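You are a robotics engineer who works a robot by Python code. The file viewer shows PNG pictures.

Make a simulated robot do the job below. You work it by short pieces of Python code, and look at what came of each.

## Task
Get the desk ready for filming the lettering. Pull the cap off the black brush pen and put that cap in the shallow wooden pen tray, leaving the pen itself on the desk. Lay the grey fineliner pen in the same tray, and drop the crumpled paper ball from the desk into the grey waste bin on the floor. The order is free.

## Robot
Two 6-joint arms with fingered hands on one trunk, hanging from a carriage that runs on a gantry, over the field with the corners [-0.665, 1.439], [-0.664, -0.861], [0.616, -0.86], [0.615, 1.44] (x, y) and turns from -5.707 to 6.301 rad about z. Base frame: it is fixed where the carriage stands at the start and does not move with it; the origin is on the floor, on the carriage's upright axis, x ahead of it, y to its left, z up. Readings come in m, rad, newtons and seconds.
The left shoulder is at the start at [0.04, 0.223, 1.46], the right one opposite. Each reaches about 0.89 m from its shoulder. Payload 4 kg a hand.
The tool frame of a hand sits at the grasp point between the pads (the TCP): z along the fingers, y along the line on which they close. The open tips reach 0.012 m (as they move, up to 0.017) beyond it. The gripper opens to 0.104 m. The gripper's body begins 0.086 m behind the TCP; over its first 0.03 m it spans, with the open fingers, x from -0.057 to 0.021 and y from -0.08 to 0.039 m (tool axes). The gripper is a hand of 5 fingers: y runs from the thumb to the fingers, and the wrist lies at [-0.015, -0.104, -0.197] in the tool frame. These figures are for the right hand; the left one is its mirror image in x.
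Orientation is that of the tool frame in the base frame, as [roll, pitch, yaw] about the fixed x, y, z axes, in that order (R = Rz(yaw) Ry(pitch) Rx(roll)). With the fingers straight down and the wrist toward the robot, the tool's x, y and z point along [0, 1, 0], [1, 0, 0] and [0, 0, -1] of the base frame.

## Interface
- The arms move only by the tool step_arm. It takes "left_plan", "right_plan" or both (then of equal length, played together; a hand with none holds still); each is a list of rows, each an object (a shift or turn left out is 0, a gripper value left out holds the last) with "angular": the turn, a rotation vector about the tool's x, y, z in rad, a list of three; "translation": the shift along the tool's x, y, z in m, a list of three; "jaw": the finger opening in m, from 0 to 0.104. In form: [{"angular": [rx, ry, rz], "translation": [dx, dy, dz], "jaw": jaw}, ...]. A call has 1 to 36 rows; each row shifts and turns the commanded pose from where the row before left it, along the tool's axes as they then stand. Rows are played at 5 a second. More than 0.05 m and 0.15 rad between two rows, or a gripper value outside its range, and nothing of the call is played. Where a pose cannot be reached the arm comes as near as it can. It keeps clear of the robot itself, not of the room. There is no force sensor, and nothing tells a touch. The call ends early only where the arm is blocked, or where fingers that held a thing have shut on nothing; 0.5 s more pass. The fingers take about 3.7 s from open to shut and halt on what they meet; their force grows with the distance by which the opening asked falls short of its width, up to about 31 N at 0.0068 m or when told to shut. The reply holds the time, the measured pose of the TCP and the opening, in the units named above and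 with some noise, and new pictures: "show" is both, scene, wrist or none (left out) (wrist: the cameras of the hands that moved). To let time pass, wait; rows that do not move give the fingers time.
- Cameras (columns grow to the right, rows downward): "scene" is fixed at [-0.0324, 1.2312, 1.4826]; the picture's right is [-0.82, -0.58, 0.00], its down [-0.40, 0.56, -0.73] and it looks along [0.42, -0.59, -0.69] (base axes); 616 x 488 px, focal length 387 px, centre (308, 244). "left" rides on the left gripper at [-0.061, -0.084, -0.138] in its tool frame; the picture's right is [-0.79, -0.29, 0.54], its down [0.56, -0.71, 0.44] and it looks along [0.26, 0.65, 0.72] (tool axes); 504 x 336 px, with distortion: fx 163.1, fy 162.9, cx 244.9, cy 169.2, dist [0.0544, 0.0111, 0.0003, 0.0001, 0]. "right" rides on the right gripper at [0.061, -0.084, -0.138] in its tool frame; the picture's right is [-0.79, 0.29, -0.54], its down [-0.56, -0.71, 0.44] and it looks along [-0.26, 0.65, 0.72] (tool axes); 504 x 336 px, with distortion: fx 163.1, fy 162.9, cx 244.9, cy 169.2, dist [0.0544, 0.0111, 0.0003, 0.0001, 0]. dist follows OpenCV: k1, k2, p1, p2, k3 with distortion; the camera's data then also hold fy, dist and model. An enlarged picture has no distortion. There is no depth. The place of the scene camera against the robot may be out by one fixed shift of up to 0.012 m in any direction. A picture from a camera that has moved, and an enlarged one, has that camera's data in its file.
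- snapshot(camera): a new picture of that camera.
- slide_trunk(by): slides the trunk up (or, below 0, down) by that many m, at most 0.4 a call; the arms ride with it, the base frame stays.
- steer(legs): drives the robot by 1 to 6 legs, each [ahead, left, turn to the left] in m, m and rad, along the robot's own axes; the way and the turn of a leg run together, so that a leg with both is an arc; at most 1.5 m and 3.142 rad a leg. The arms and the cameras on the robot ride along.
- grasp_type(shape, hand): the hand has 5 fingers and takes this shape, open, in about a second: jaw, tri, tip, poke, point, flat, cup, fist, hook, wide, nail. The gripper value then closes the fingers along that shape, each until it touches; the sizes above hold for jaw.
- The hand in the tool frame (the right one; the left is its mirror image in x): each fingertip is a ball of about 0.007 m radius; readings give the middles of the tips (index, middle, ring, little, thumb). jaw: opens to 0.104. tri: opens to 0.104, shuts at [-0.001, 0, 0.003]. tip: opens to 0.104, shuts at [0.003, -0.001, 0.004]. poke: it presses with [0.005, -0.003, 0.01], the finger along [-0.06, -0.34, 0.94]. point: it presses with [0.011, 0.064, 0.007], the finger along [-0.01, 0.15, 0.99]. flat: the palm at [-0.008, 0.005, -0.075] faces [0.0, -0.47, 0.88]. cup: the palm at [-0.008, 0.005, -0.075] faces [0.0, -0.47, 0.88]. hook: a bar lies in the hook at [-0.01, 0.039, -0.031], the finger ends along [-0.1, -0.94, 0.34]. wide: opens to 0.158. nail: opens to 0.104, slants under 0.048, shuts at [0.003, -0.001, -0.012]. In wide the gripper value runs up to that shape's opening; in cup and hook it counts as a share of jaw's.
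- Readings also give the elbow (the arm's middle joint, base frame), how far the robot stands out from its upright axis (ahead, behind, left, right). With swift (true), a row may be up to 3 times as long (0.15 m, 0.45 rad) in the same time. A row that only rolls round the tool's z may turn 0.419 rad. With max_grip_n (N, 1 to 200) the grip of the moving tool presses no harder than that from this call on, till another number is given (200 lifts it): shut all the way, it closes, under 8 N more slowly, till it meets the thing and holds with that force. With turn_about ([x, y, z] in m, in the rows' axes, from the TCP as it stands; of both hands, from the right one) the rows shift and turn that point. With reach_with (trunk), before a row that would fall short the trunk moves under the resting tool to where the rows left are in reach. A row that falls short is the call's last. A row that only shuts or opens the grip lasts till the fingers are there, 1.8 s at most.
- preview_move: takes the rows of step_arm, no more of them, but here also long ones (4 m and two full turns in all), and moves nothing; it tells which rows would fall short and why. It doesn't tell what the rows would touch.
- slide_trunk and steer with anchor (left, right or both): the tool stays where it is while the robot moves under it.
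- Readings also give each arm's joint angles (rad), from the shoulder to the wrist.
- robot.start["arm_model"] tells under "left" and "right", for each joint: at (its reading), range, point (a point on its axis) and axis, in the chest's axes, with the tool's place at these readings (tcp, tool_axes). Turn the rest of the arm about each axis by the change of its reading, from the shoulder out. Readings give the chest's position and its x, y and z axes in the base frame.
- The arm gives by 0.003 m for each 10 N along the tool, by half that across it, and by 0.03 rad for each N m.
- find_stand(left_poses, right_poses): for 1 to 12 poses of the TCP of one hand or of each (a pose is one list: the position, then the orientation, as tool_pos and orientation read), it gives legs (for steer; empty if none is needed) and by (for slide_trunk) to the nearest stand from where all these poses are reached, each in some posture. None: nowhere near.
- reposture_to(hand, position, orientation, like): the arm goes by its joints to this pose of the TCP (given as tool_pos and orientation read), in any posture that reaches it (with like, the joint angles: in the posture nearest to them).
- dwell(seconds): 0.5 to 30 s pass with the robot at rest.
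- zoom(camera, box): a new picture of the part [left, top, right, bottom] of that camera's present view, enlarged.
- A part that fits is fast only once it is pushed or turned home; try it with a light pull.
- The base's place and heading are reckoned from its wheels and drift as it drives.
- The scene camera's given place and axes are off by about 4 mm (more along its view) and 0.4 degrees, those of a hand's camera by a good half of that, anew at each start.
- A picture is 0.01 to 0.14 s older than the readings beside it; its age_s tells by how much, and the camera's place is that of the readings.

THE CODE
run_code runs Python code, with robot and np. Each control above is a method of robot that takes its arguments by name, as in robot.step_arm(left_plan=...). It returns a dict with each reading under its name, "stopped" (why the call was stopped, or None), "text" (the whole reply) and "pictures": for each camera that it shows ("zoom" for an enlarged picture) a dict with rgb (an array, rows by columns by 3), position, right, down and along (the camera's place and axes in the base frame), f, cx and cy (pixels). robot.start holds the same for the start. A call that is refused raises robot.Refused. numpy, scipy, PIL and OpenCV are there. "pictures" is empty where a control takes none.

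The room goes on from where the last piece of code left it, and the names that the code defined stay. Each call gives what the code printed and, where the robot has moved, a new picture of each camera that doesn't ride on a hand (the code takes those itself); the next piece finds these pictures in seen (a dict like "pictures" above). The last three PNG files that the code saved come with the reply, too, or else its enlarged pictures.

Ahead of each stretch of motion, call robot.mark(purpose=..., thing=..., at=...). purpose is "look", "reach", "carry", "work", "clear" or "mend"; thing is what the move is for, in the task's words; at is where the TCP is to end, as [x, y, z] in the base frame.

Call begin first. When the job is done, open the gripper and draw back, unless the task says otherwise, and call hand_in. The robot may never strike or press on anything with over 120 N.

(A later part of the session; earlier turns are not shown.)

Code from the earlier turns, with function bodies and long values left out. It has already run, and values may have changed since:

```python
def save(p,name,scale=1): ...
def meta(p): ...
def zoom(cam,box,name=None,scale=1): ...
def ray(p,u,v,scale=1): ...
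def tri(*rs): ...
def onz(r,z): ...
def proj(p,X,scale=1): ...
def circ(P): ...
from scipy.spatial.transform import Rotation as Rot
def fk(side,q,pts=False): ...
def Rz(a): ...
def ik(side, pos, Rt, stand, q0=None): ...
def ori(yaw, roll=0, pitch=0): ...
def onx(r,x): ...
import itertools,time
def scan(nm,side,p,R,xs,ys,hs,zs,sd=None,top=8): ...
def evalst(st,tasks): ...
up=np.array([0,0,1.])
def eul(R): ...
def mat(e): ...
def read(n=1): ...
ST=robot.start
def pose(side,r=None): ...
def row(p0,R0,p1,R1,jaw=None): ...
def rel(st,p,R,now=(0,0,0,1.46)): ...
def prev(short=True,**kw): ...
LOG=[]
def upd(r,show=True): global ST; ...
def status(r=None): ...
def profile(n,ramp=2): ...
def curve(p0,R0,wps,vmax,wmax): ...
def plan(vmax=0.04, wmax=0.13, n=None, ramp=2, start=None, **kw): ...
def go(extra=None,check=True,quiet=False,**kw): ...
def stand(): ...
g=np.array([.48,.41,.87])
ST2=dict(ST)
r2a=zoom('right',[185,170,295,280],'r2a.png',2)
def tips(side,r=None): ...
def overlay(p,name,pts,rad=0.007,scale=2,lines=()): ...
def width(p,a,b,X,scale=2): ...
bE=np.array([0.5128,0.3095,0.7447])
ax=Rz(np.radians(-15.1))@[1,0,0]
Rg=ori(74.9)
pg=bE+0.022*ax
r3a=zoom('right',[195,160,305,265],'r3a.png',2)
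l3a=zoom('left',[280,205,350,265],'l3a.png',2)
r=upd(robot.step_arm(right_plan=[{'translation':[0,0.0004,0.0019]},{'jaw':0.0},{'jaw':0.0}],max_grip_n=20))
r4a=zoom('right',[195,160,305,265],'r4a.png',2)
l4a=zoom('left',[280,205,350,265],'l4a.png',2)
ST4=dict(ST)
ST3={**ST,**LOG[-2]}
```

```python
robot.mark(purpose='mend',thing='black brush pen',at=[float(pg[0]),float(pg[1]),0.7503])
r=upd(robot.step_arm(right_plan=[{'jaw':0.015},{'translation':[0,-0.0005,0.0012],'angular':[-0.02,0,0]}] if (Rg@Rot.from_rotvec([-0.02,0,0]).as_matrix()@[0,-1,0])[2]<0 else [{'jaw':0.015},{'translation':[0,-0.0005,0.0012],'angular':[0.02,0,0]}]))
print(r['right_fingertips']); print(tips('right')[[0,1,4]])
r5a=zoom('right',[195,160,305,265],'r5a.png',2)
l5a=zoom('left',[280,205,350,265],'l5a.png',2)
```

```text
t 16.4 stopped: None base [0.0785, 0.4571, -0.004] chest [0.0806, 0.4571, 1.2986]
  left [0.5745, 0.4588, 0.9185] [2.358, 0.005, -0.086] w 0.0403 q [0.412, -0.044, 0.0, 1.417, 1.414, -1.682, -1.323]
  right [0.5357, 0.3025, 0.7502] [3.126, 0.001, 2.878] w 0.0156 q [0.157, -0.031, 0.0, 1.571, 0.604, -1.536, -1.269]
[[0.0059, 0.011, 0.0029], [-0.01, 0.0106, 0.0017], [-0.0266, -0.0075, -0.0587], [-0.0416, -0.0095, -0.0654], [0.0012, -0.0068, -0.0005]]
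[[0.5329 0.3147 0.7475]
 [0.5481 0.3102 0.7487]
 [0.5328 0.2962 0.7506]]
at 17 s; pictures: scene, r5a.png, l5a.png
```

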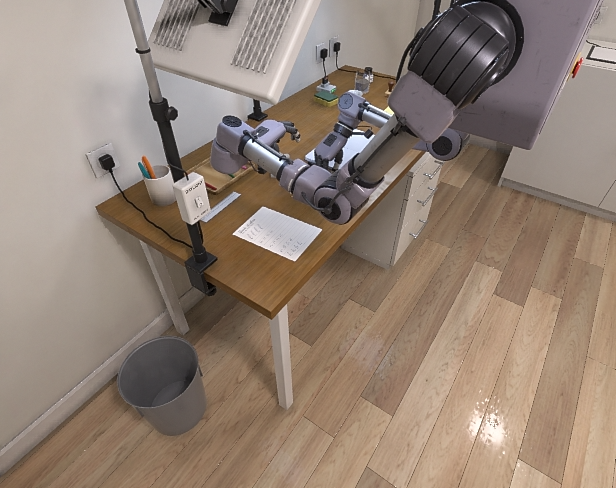

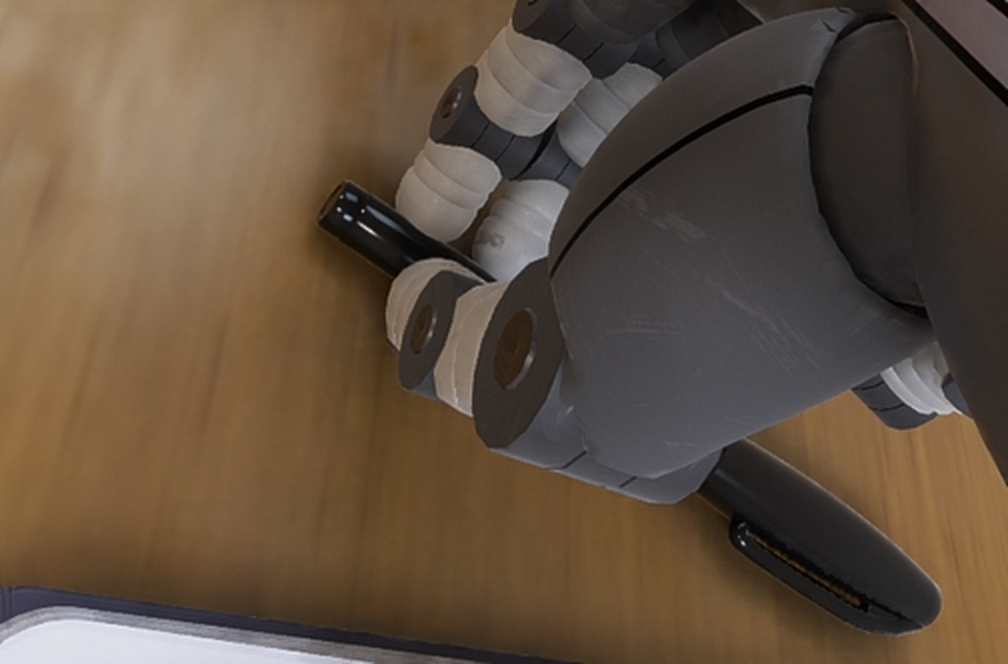

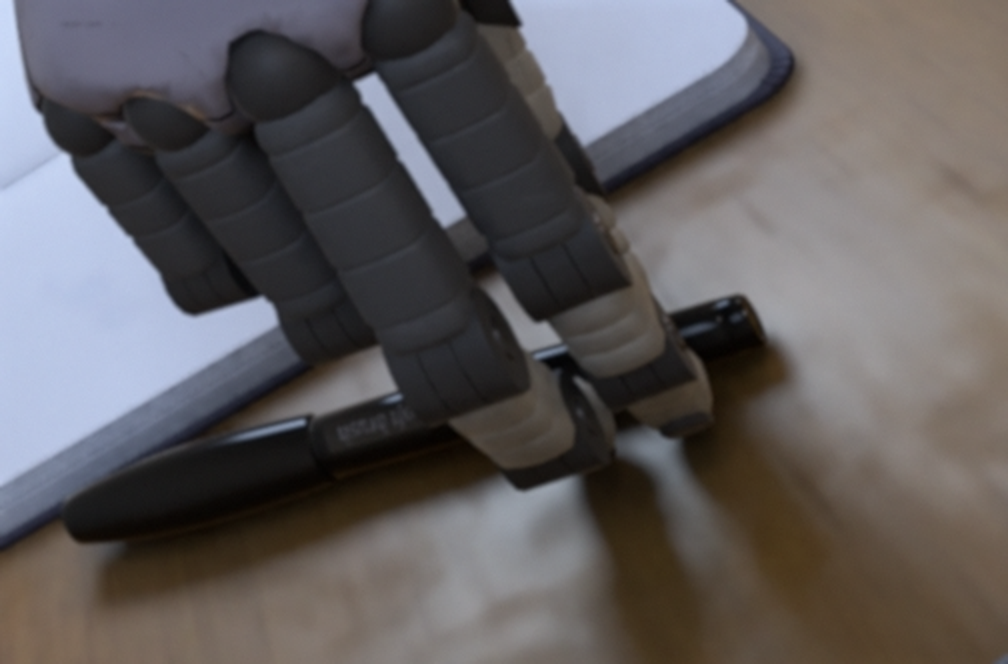

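```python
r5b=zoom('right',[195,160,305,265],'r5b.png',2)
l5b=zoom('left',[295,215,345,255],'l5b.png',2)
print(r5a['position'],r5b['position'],r4a['position'],r3a['position'])
```

```text
[0.452  0.2371 0.8883] [0.4532 0.2375 0.888 ] [0.454  0.2391 0.8912] [0.4548 0.2383 0.8909]
at 17 s; pictures: r5b.png, l5b.png
```

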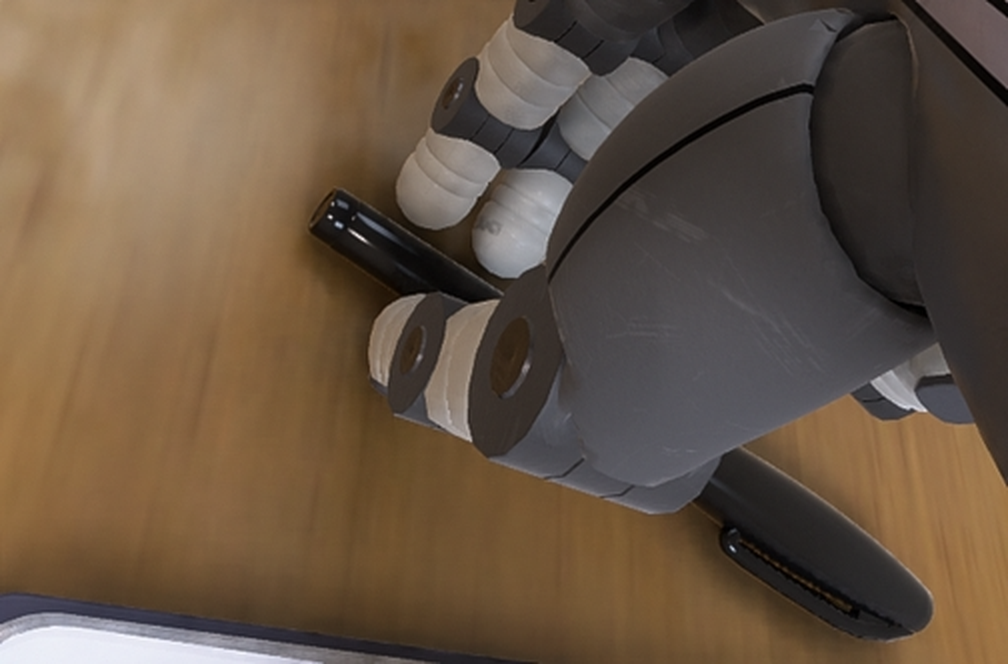

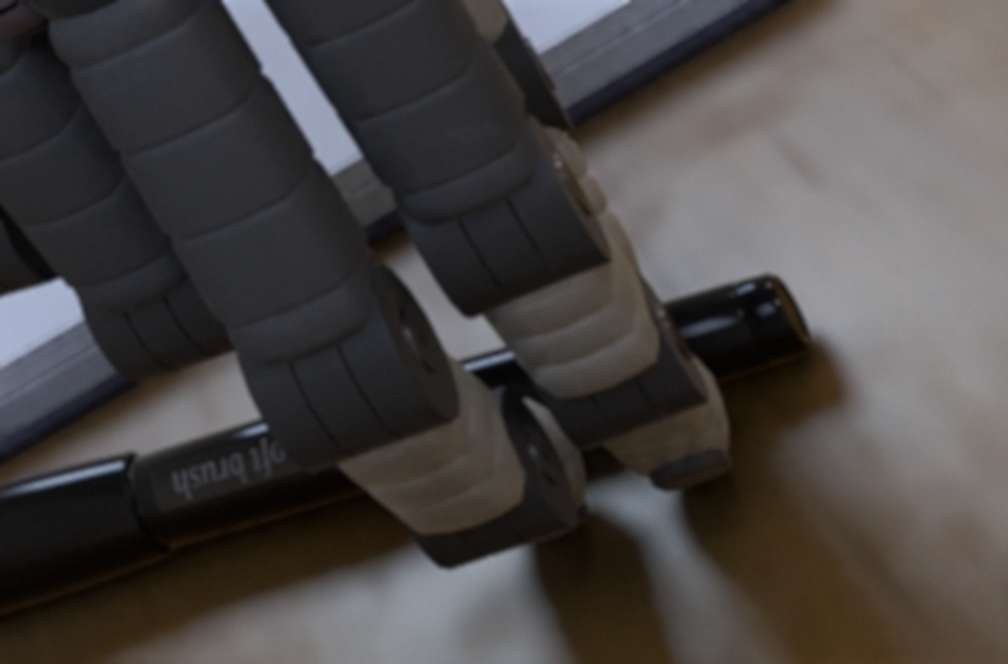

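```python
robot.mark(purpose='reach',thing='black brush pen',at=[float(pg[0]),float(pg[1]),0.750])
r=upd(robot.step_arm(right_plan=[{'jaw':0.0},{'jaw':0.0}],max_grip_n=20))
print(r['right_fingertips']); print(tips('right')[[0,1,4]])
l6a=zoom('left',[280,205,350,265],'l6a.png',2)
r6a=zoom('right',[195,160,305,265],'r6a.png',2)
```

```text
t 17.9 stopped: None base [0.0785, 0.4571, -0.004] chest [0.0808, 0.4568, 1.2986]
  left [0.5747, 0.4584, 0.9186] [2.355, 0.003, -0.085] w 0.0403 q [0.412, -0.044, 0.0, 1.415, 1.414, -1.682, -1.323]
  right [0.5351, 0.3031, 0.7525] [3.126, 0.003, 2.878] w 0.0017 q [0.159, -0.031, 0.0, 1.574, 0.602, -1.539, -1.265]
[[0.0061, 0.0066, 0.005], [-0.0099, 0.0074, 0.004], [-0.0263, -0.0072, -0.0575], [-0.042, -0.0089, -0.0636], [-0.0001, -0.011, 0.003]]
[[0.531  0.3111 0.7476]
 [0.5466 0.3077 0.7486]
 [0.5324 0.2925 0.7493]]
at 18 s; pictures: scene, l6a.png, r6a.png
```

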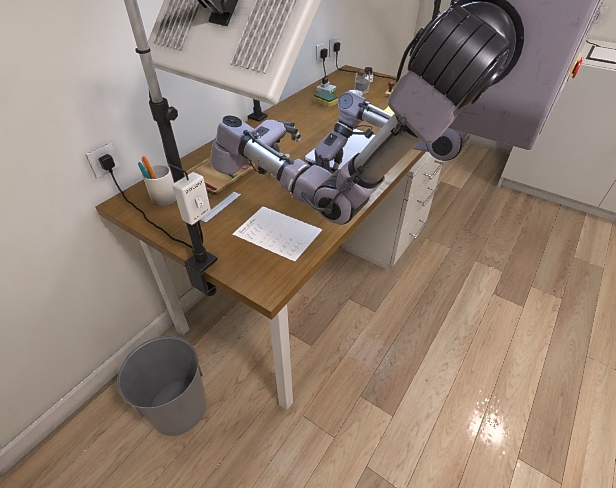

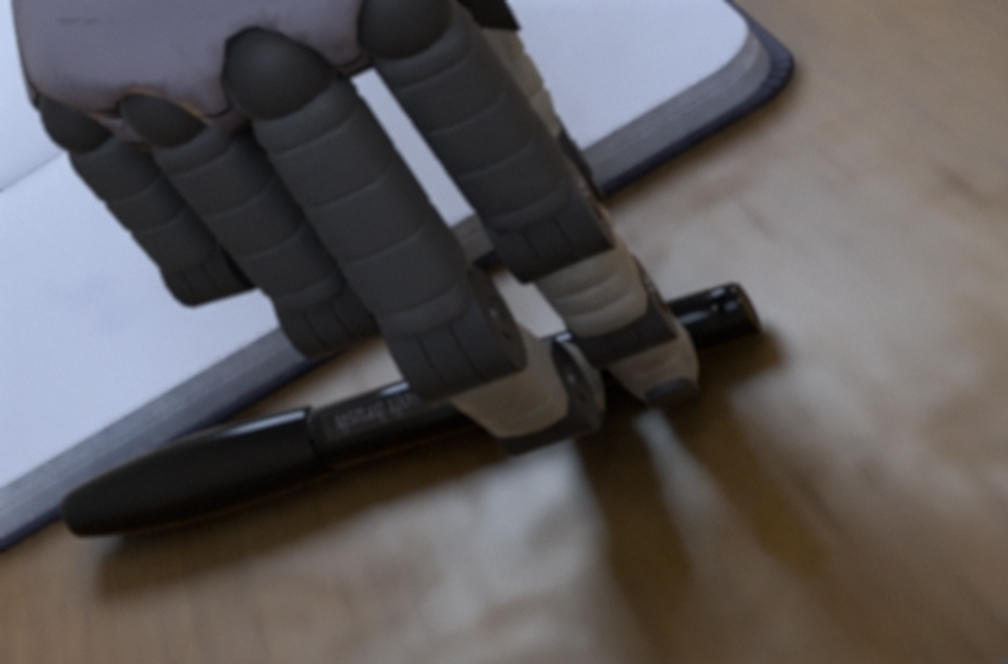

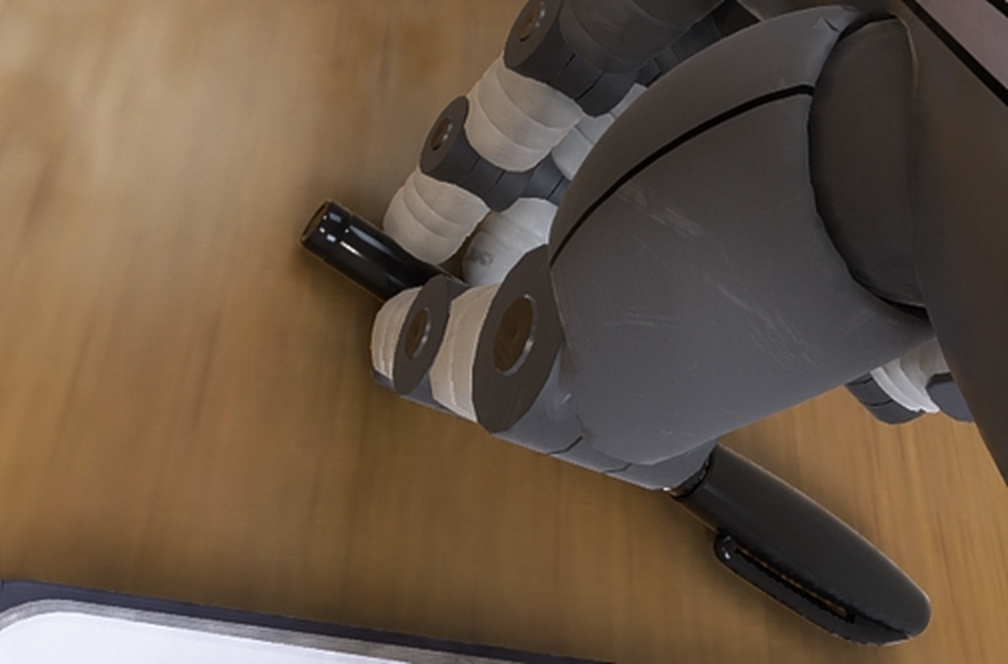

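```python
robot.mark(purpose='carry',thing='black brush pen',at=g.tolist())
r=upd(robot.step_arm(right_plan=[{'translation':[0,0,-0.006]}]+[{'translation':[0,0,-0.008]}]*3))
print(r['right_fingertips']); print(tips('right')[[0,1,4]])
l7a=zoom('left',[270,195,350,265],'l7a.png',2)
r7a=zoom('right',[195,160,305,265],'r7a.png',2)
```

```text
t 19.2 stopped: None base [0.0785, 0.4571, -0.004] chest [0.0805, 0.457, 1.2986]
  left [0.5744, 0.4588, 0.9186] [2.355, 0.003, -0.085] w 0.0403 q [0.412, -0.044, 0.0, 1.417, 1.414, -1.682, -1.321]
  right [0.5342, 0.3034, 0.779] [3.125, 0.001, 2.878] w 0.0002 q [0.159, -0.035, 0.0, 1.66, 0.602, -1.609, -1.218]
[[0.005, 0.0054, 0.0039], [-0.0105, 0.0055, 0.0029], [-0.0259, -0.0073, -0.0575], [-0.042, -0.0089, -0.0636], [-0.0001, -0.0047, 0.0023]]
[[0.5308 0.31   0.7752]
 [0.5458 0.306  0.7762]
 [0.5331 0.2989 0.7766]]
at 19 s; pictures: scene, l7a.png, r7a.png
```

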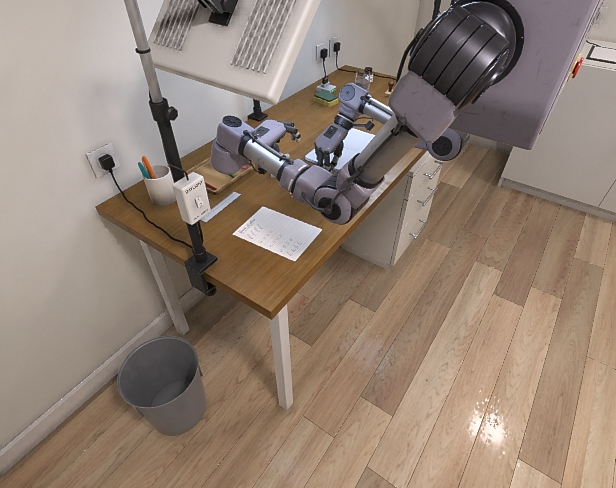

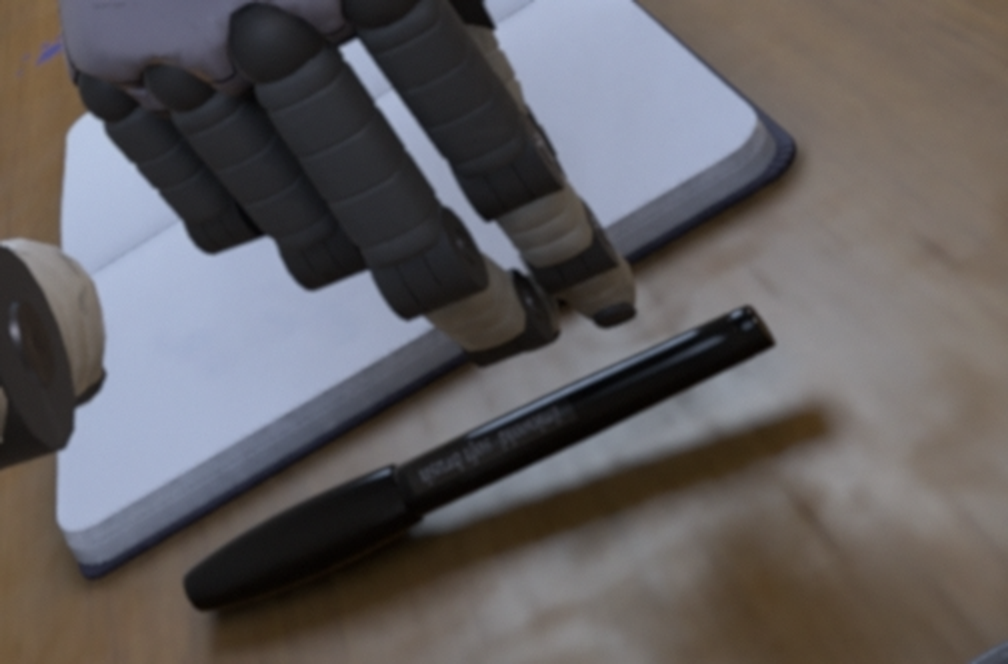

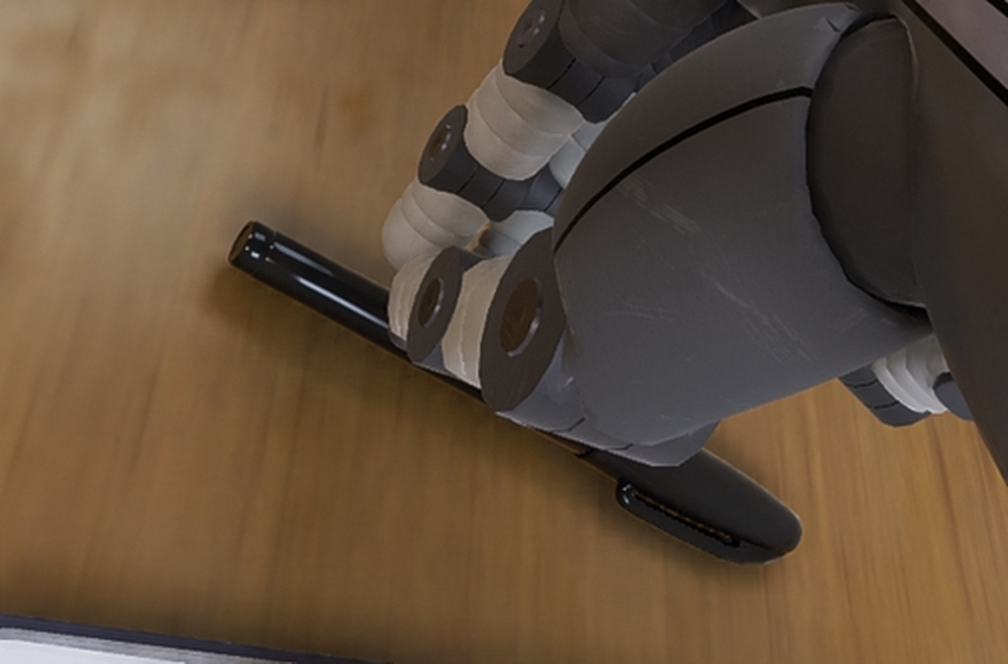

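```python
l7b=zoom('left',[270,195,350,265],'l7b.png',2)
r7b=zoom('right',[195,160,305,265],'r7b.png',2)
now=stand(); print(now)
def Fposes(psi,sep=0.086,pitch=-5,roll=5):
    a=Rz(np.radians(psi))@[1,0,0]; pr=np.array([0.533,0.3035,0.75])
    RLf=ori(psi-90,roll,pitch)
    return pr,ori(psi+90,0,pitch),pr+sep*a+[0,0,.002],pr+(sep+.055)*a+[0,0,.002],RLf
print('left z axis',Fposes(-5)[4][:,2])
res=[]; t0=time.time()
for psi in (-7,):
  pr,Rr,pl,pl2,Rl=Fposes(psi)
  for x,y,h,z in itertools.product([.08,.12,.16],[.32,.35,.38,.41,.44],[-20,-14,-7,0],[1.3,1.36]):
    st=(x,y,np.radians(h),z)
    o=evalst(st,[('L2','left',pl2,Rl),('L','left',pl,Rl),('R','right',pr,Rr),('R0','right',pr,ori(73,0,-5))])
    if o: res.append((min(a[2][1]+0.25*a[2][0] for a in o),psi,x,y,h,z,o))
for r in sorted(res,reverse=True)[:8]: print(r[:6]); [print('    ',a) for a in r[6]]
print(time.time()-t0)
```

```text
(0.0805, 0.457, np.float64(0.0014999988750015187), 1.2986)
left z axis [ 0.0793 -0.0941 -0.9924]
(-0.25249999999999995, -7, 0.12, 0.44, -14, 1.3)
     ('L2', np.float64(0.11), [0.63, -0.29, 0.0, 0.79, 0.49, -1.19, -1.46], [0.4, 0.5, 1.05])
     ('L', np.float64(0.05), [0.39, -0.35, 0.0, 1.14, 0.38, -1.32, -1.43], [0.33, 0.5, 1.01])
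     ('R', np.float64(0.12), [0.24, -0.28, 0.0, 1.39, 0.46, -1.67, -1.58], [0.23, 0.28, 0.99])
     ('R0', np.float64(0.11), [0.18, -0.29, 0.0, 1.48, 0.44, -1.58, -1.45], [0.21, 0.29, 0.98])
(-0.26, -7, 0.12, 0.44, -20, 1.36)
     ('L2', np.float64(0.23), [0.66, -0.17, 0.0, 0.57, 0.64, -1.0, -1.57], [0.43, 0.5, 1.11])
     ('L', np.float64(0.17), [0.38, -0.23, 0.0, 1.01, 0.51, -1.15, -1.47], [0.35, 0.51, 1.06])
     ('R', np.float64(0.08), [0.36, -0.32, 0.0, 0.99, 0.44, -1.46, -1.74], [0.25, 0.27, 1.07])
     ('R0', np.float64(0.08), [0.28, -0.33, 0.0, 1.11, 0.43, -1.4, -1.61], [0.23, 0.28, 1.06])
(-0.26749999999999996, -7, 0.08, 0.44, -20, 1.3)
     ('L2', np.float64(0.24), [0.71, -0.16, 0.0, 0.69, 0.61, -1.14, -1.47], [0.41, 0.5, 1.06])
     ('L', np.float64(0.19), [0.46, -0.21, 0.0, 1.1, 0.5, -1.28, -1.38], [0.33, 0.51, 1.01])
     ('R', np.float64(0.05), [0.45, -0.35, 0.0, 1.05, 0.41, -1.57, -1.64], [0.24, 0.27, 1.02])
     ('R0', np.float64(0.04), [0.37, -0.36, 0.0, 1.17, 0.39, -1.51, -1.51], [0.22, 0.28, 1.01])
(-0.2675, -7, 0.08, 0.41, -14, 1.3)
     ('L2', np.float64(0.2), [0.81, -0.2, 0.0, 0.48, 0.62, -1.1, -1.58], [0.41, 0.49, 1.09])
     ('L', np.float64(0.15), [0.49, -0.25, 0.0, 1.03, 0.49, -1.31, -1.45], [0.33, 0.49, 1.02])
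     ('R', np.float64(0.07), [0.36, -0.33, 0.0, 1.2, 0.43, -1.58, -1.57], [0.23, 0.26, 1.01])
     ('R0', np.float64(0.06), [0.29, -0.34, 0.0, 1.3, 0.4, -1.5, -1.44], [0.21, 0.27, 1.0])
(-0.26999999999999996, -7, 0.16, 0.44, -14, 1.36)
     ('L2', np.float64(0.11), [0.56, -0.29, 0.0, 0.69, 0.51, -1.05, -1.56], [0.42, 0.5, 1.1])
     ('L', np.float64(0.05), [0.32, -0.35, 0.0, 1.05, 0.39, -1.17, -1.52], [0.35, 0.5, 1.06])
     ('R', np.float64(0.16), [0.15, -0.25, 0.0, 1.32, 0.49, -1.55, -1.67], [0.24, 0.28, 1.03])
     ('R0', np.float64(0.15), [0.09, -0.25, 0.0, 1.41, 0.48, -1.46, -1.55], [0.22, 0.28, 1.03])
(-0.29250000000000004, -7, 0.16, 0.44, -20, 1.36)
     ('L2', np.float64(0.18), [0.45, -0.22, 0.0, 0.91, 0.53, -1.11, -1.48], [0.41, 0.51, 1.07])
     ('L', np.float64(0.12), [0.25, -0.28, 0.0, 1.19, 0.44, -1.19, -1.45], [0.35, 0.51, 1.05])
     ('R', np.float64(0.08), [0.22, -0.33, 0.0, 1.2, 0.41, -1.54, -1.74], [0.25, 0.29, 1.05])
     ('R0', np.float64(0.07), [0.15, -0.33, 0.0, 1.3, 0.41, -1.46, -1.62], [0.23, 0.3, 1.04])
(-0.29250000000000004, -7, 0.12, 0.41, -7, 1.3)
     ('L2', np.float64(0.06), [0.71, -0.34, 0.0, 0.62, 0.49, -1.16, -1.55], [0.41, 0.48, 1.07])
     ('L', np.float64(0.0), [0.43, -0.4, 0.0, 1.05, 0.36, -1.34, -1.51], [0.33, 0.47, 1.02])
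     ('R', np.float64(0.16), [0.16, -0.24, 0.0, 1.52, 0.5, -1.64, -1.49], [0.22, 0.25, 0.97])
     ('R0', np.float64(0.15), [0.1, -0.25, 0.0, 1.59, 0.47, -1.55, -1.37], [0.2, 0.26, 0.97])
(-0.295, -7, 0.12, 0.35, 0, 1.3)
     ('L2', np.float64(0.06), [0.77, -0.34, 0.0, 0.51, 0.51, -1.19, -1.66], [0.41, 0.46, 1.09])
     ('L', np.float64(0.0), [0.45, -0.4, 0.0, 1.03, 0.38, -1.41, -1.6], [0.33, 0.44, 1.03])
     ('R', np.float64(0.12), [0.09, -0.28, 0.0, 1.6, 0.45, -1.58, -1.41], [0.22, 0.22, 0.97])
     ('R0', np.float64(0.1), [0.02, -0.3, 0.0, 1.66, 0.4, -1.47, -1.3], [0.2, 0.23, 0.97])
5.61280083656311
at 19 s; pictures: l7b.png, r7b.png
```

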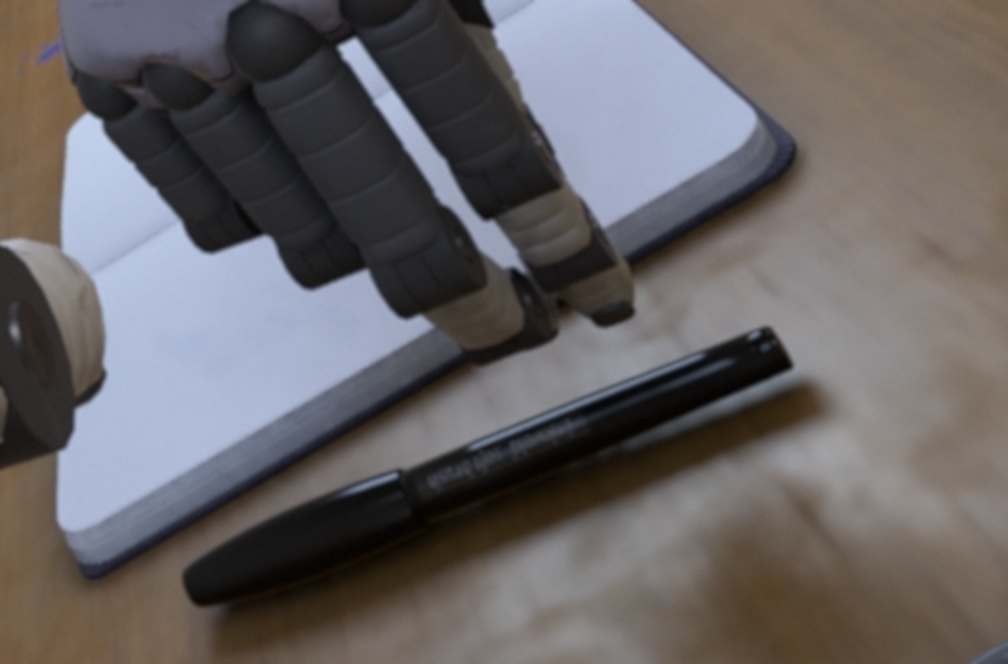

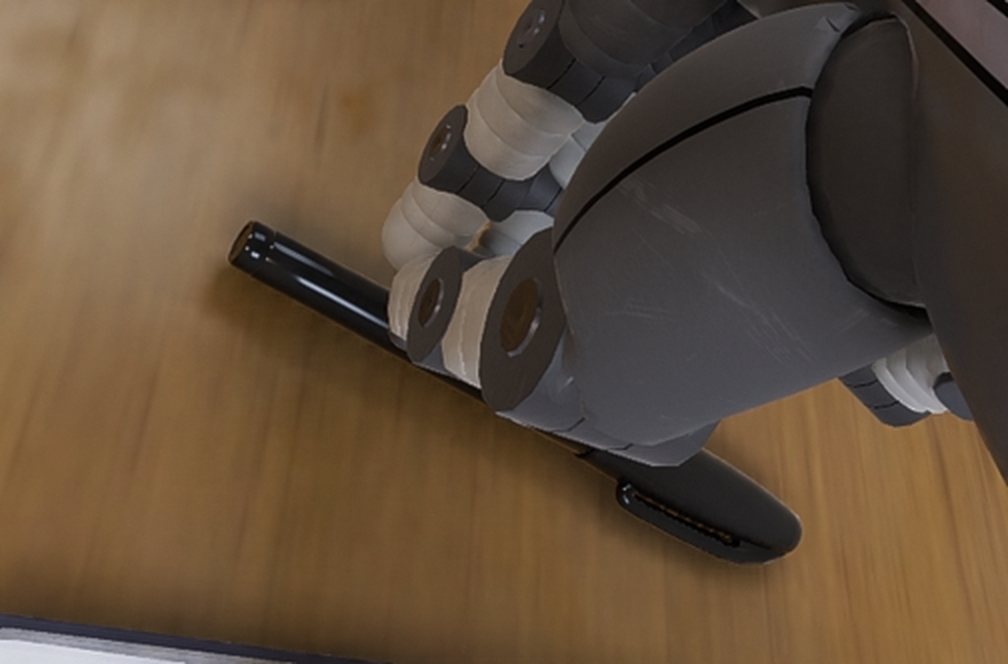

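```python
def ontool(r,side,st,axis,val):
    P,R=pose(side,st); o=R.T@(r[0]-P); d=R.T@r[1]; return o+d*(val-o[axis])/d[axis]
print('ring pip',ontool(ray(l3a,322,325,2),'right',ST3,0,-0.031),'little',ontool(ray(l3a,205,280,2),'right',ST3,0,-0.051),'mid pip',ontool(ray(l3a,455,360,2),'right',ST3,0,-0.010))
robot.mark(purpose='mend',thing='black brush pen',at=[0.55,0.30,0.75])
r=upd(robot.grasp_type(shape='nail',hand='right')); print(r['right_fingertips'])
l8=zoom('left',[270,195,350,265],'l8.png',2)
r8=zoom('right',[195,160,305,265],'r8.png',2)
```

```text
ring pip [-0.031   0.0255 -0.0317] little [-0.051   0.0104 -0.0387] mid pip [-0.01    0.0394 -0.0268]
t 20.3 stopped: None base [0.0785, 0.4571, -0.004] chest [0.0806, 0.457, 1.2986]
  left [0.5745, 0.4587, 0.9186] [2.358, 0.004, -0.086] w 0.0403 q [0.412, -0.044, 0.0, 1.417, 1.414, -1.682, -1.323]
  right [0.5344, 0.3032, 0.7794] [3.125, 0.001, 2.878] w 0.0978 q [0.159, -0.033, 0.0, 1.66, 0.604, -1.609, -1.216]
[[0.0099, 0.0537, 0.005], [-0.0099, -0.0042, -0.0475], [-0.0265, -0.0081, -0.0565], [-0.0423, -0.0096, -0.0625], [0.0005, -0.0552, 0.0024]]
at 20 s; pictures: scene, l8.png, r8.png
```

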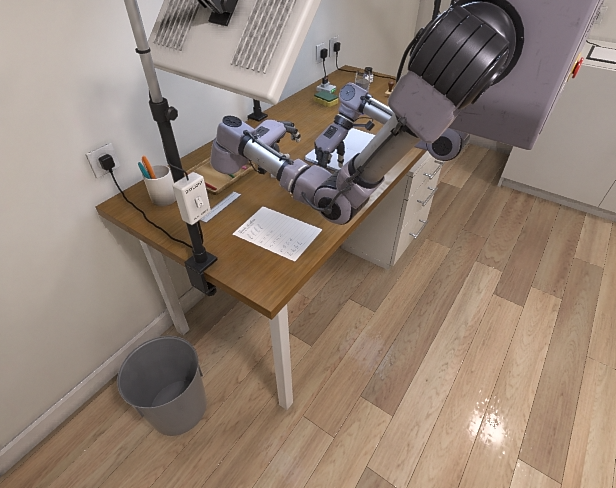

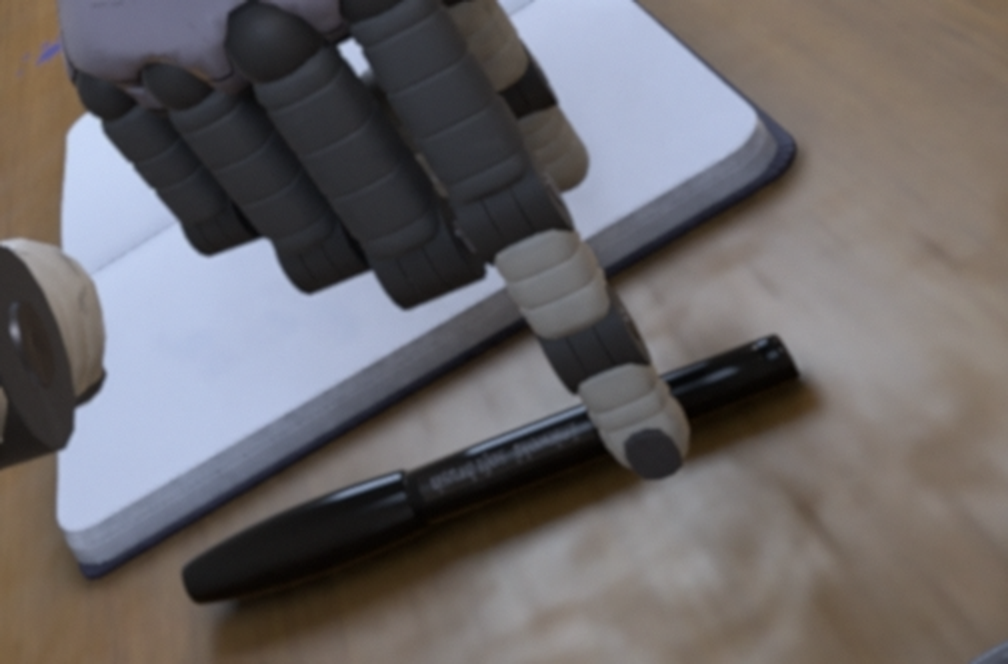

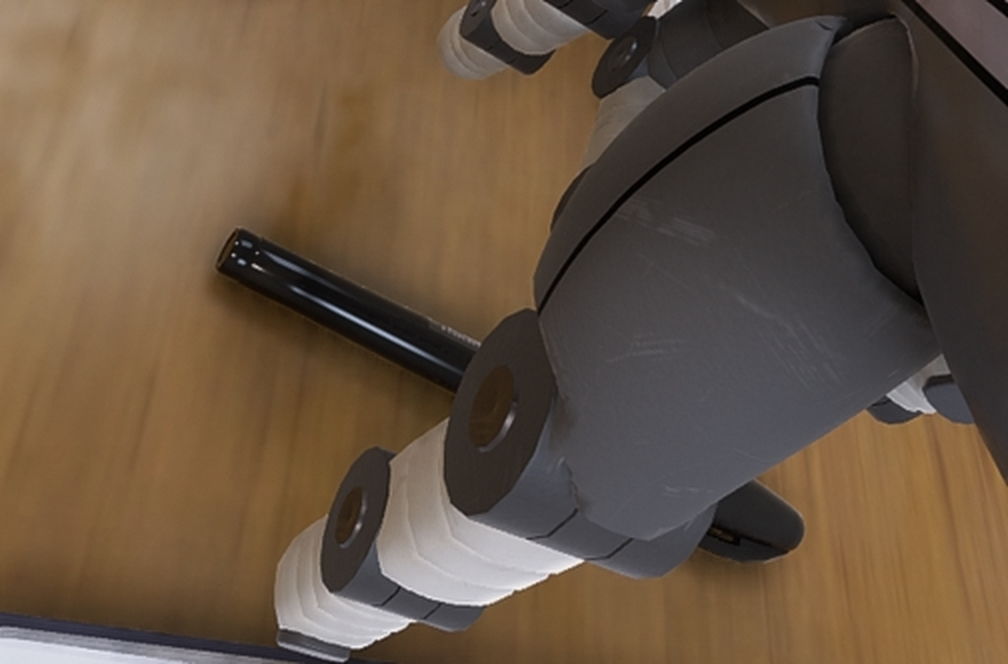

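```python
E8,e=tri(ray(r8,227,250,2),ray(l8,791,354,2)); C8,e2=tri(ray(r8,801,538,2),ray(l8,186,585,2)); print(E8,e,C8,e2)
E8r=onz(ray(r8,227,250,2),0.7445); C8r=onz(ray(r8,801,538,2),0.7488); print(E8r,C8r)
bE=(E8+E8r)/2; d=(C8+C8r)/2-bE; psi=np.degrees(np.arctan2(d[1],d[0])); print(psi,np.linalg.norm(d))
ax=Rz(np.radians(psi))@[1,0,0]; Rg=ori(psi+90)
pg=bE+0.033*ax; pg[2]=0.764
r=go(right=[(pg,Rg)],right_jaw=0.021,n=14)
print(r['right_fingertips']); print(tips('right')[[0,1,4]])
l9=zoom('left',[280,205,350,265],'l9.png',2)
r9=zoom('right',[195,160,305,265],'r9.png',2)
```

```text
[0.5064 0.3128 0.7439] [np.float64(0.0008105971230866818), np.float64(0.0008105971230866001)] [0.6439 0.286  0.7479] [np.float64(0.0012115007278132967), np.float64(0.001211500727813033)]
[0.507  0.3124 0.7445] [0.6446 0.2857 0.7488]
-11.013756156223572 0.14019388924858864
t 23.3 stopped: None base [0.0785, 0.4571, -0.004] chest [0.0807, 0.457, 1.2986]
  left [0.5746, 0.4587, 0.9186] [2.358, 0.004, -0.086] w 0.0403 q [0.412, -0.044, 0.0, 1.417, 1.414, -1.682, -1.323]
  right [0.5396, 0.3072, 0.7635] [3.133, 0.002, 2.949] w 0.0195 q [0.197, -0.04, 0.0, 1.566, 0.6, -1.606, -1.302]
[[0.0072, 0.0169, -0.0122], [-0.0099, -0.0042, -0.0475], [-0.0262, -0.0068, -0.0548], [-0.0423, -0.0096, -0.0625], [-0.0001, -0.0198, -0.0135]]
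[[0.5357 0.3251 0.7758]
 [0.5483 0.3008 0.811 ]
 [0.5359 0.2876 0.7768]]
at 23 s; pictures: scene, l9.png, r9.png
```

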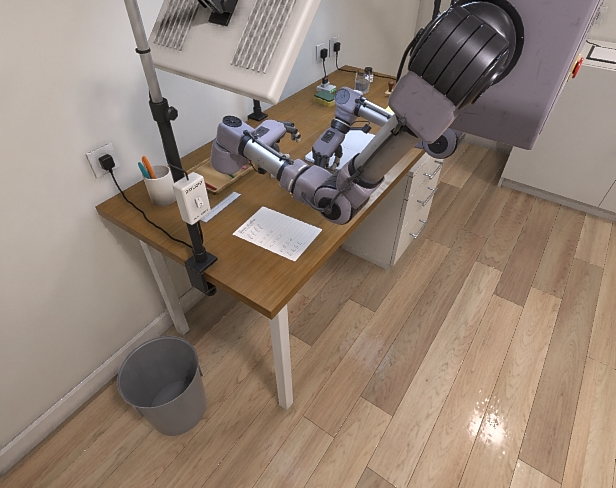

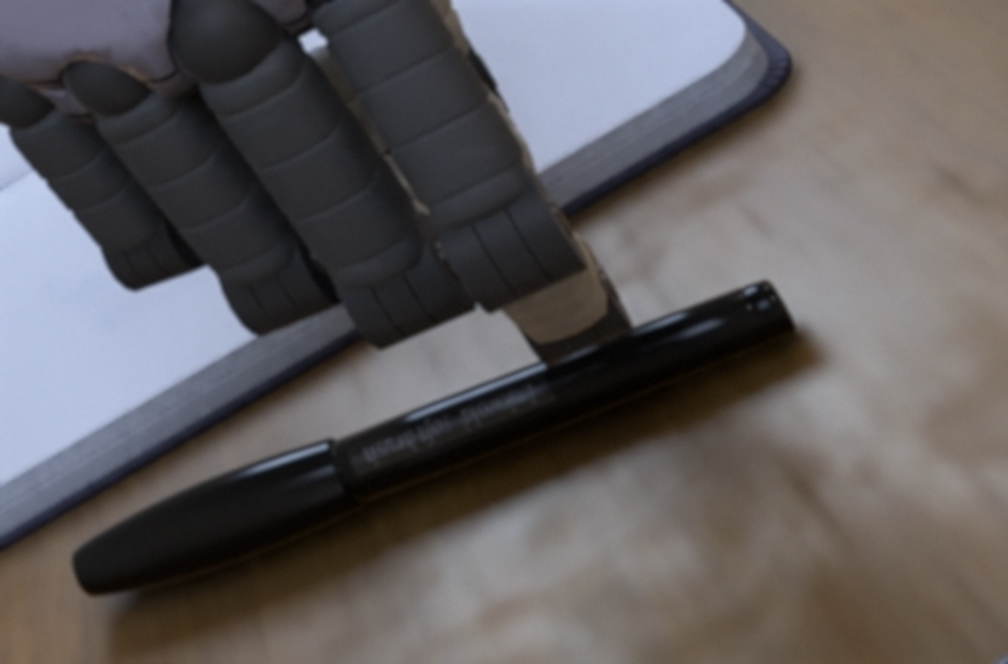

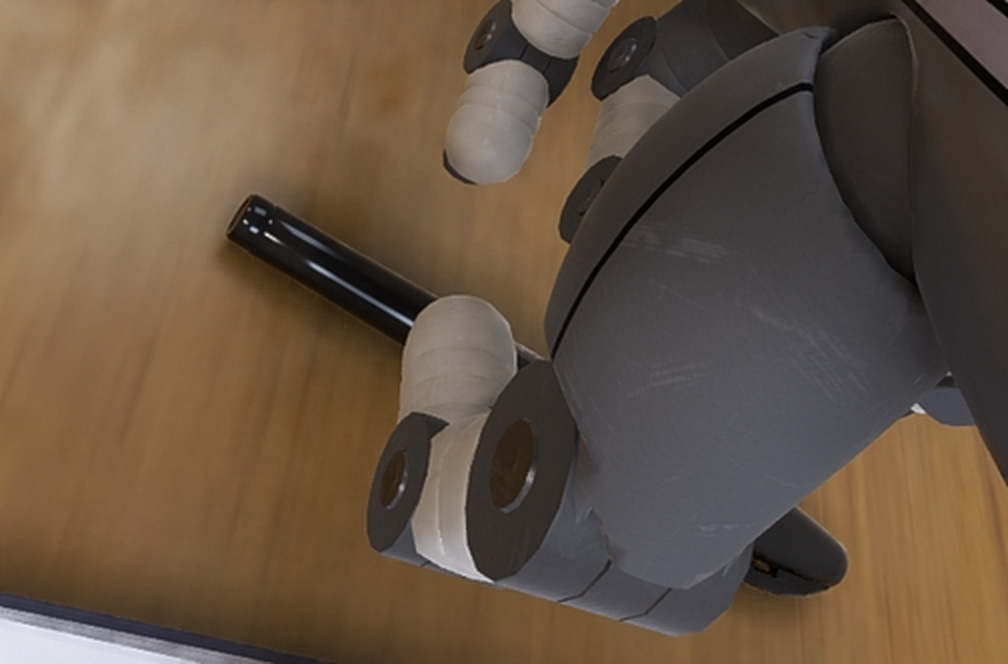

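```python
Rg=ori(psi+90-14,0,-2)
mid=np.array([0.0032,-0.0012,-0.0129])
pin=bE+0.031*ax; pin[2]=0.7468
pg=pin-Rg@mid; print(pg)
robot.mark(purpose='reach',thing='black brush pen',at=pg.tolist())
r=go(right=[(pg+0.014*up,Rg,0.008),(pg,Rg,0.006)],ramp=1,wmax=0.09)
print(r['right_fingertips']); print(tips('right')[[0,4]])
r10=zoom('right',[195,160,305,265],'r10.png',2)
r=upd(robot.step_arm(right_plan=[{'jaw':0.0}],max_grip_n=5))
print(r['right_fingertips']); print(tips('right')[[0,4]])
l11=zoom('left',[280,205,350,265],'l11.png',2)
r11=zoom('right',[195,160,305,265],'r11.png',2)
```

```text
[0.5407 0.3068 0.7339]
t 25.0 stopped: None base [0.0785, 0.4571, -0.004] chest [0.0806, 0.457, 1.2986]
  left [0.5745, 0.4588, 0.9186] [2.358, 0.004, -0.086] w 0.0403 q [0.412, -0.044, 0.0, 1.417, 1.414, -1.682, -1.323]
  right [0.5399, 0.3055, 0.7355] [3.112, 0.001, 2.706] w 0.0195 q [0.122, -0.042, 0.0, 1.559, 0.571, -1.391, -1.155]
[[0.0072, 0.0169, -0.0122], [-0.0099, -0.0042, -0.0475], [-0.0262, -0.0068, -0.0548], [-0.0423, -0.0096, -0.0625], [-0.0001, -0.0198, -0.0135]]
[[0.5403 0.3235 0.7482]
 [0.5315 0.2872 0.7484]]
t 26.5 stopped: None base [0.0785, 0.4571, -0.004] chest [0.0806, 0.457, 1.2986]
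  left [0.5745, 0.4588, 0.9185] [2.358, 0.004, -0.086] w 0.0403 q [0.412, -0.044, 0.0, 1.417, 1.414, -1.682, -1.323]
  right [0.5397, 0.3053, 0.7353] [3.112, 0.002, 2.706] w 0.0062 q [0.122, -0.042, 0.0, 1.559, 0.571, -1.391, -1.155]
[[0.0075, 0.0078, -0.0124], [-0.0098, -0.0031, -0.0522], [-0.025, -0.0072, -0.0604], [-0.0415, -0.0102, -0.0665], [0.0009, -0.0115, -0.0137]]
[[0.536  0.3152 0.7479]
 [0.5338 0.2949 0.7487]]
at 27 s; pictures: scene, r10.png, l11.png, r11.png
```

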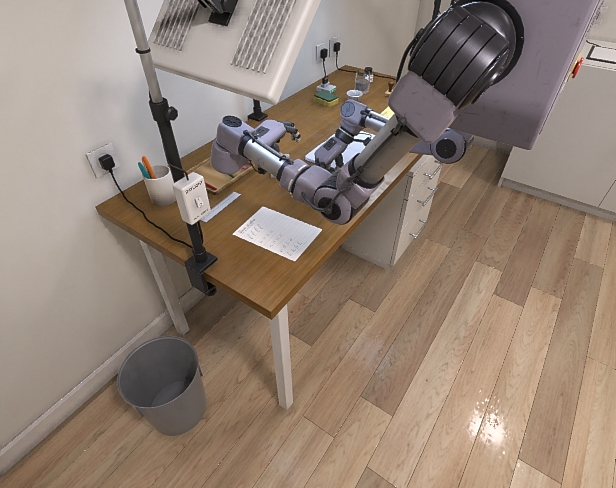

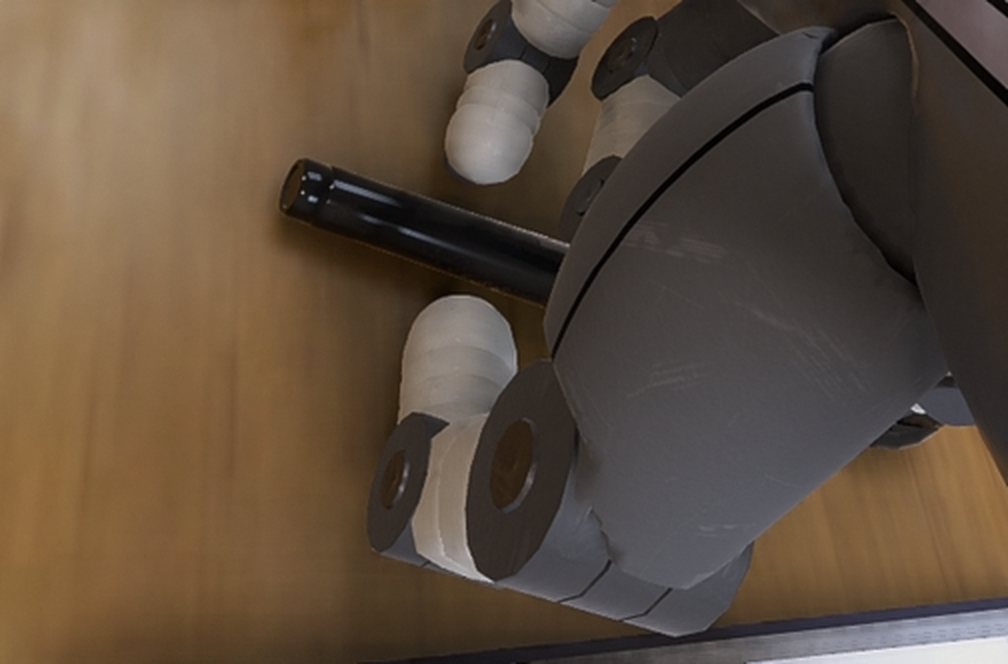

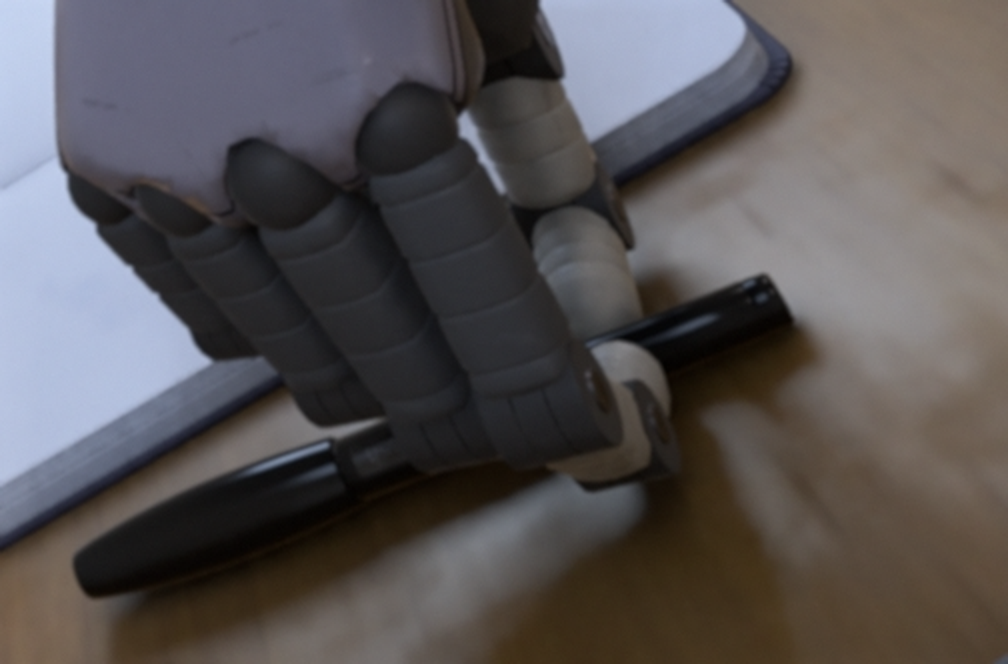

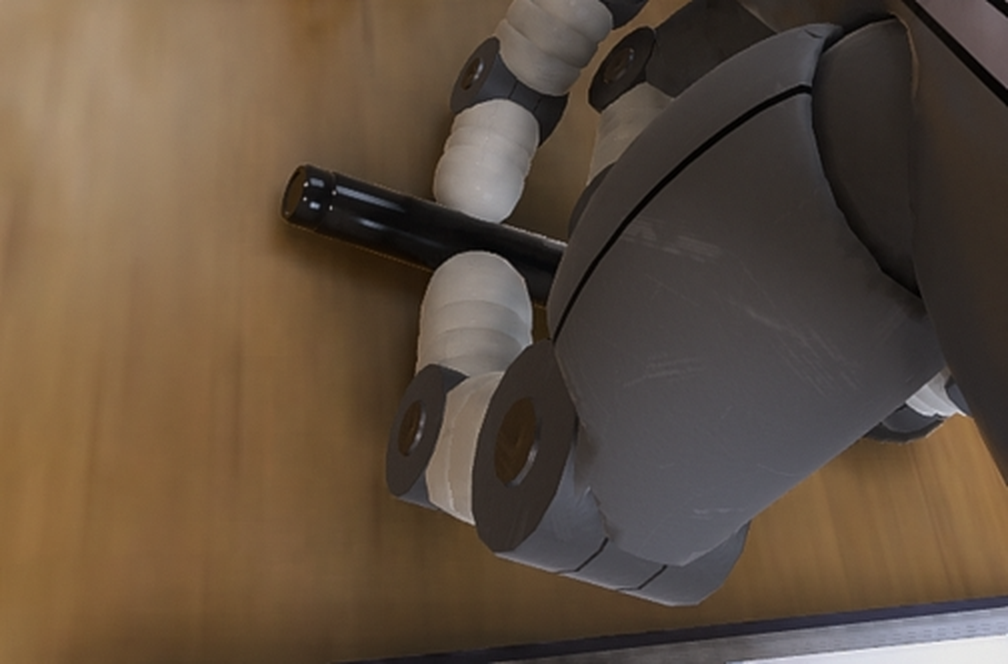

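```python
robot.mark(purpose='carry',thing='black brush pen',at=g.tolist())
ST11=dict(ST)
def wrow(side,dw,**k): return {'translation':(pose(side)[1].T@np.array(dw)).tolist(),**k}
r=upd(robot.step_arm(right_plan=[wrow('right',[0,0,.005]),wrow('right',[0,0,.007]),wrow('right',[0,0,.006])]))
print(r['right_fingertips']); print(tips('right')[[0,4]])
l12=zoom('left',[280,205,350,265],'l12.png',2)
r12=zoom('right',[195,160,305,265],'r12.png',2)
```

```text
t 27.5 stopped: None base [0.0785, 0.4571, -0.004] chest [0.0806, 0.457, 1.2986]
  left [0.5745, 0.4588, 0.9185] [2.358, 0.004, -0.086] w 0.0403 q [0.412, -0.044, 0.0, 1.415, 1.414, -1.682, -1.323]
  right [0.539, 0.3054, 0.754] [3.112, 0.002, 2.706] w 0.0055 q [0.115, -0.047, 0.0, 1.625, 0.562, -1.44, -1.124]
[[0.0075, 0.0078, -0.0124], [-0.0104, -0.0026, -0.0566], [-0.0266, -0.0063, -0.0639], [-0.0429, -0.0077, -0.069], [0.0001, -0.0117, -0.0135]]
[[0.5353 0.3153 0.7666]
 [0.5338 0.2945 0.7671]]
at 28 s; pictures: scene, l12.png, r12.png
```

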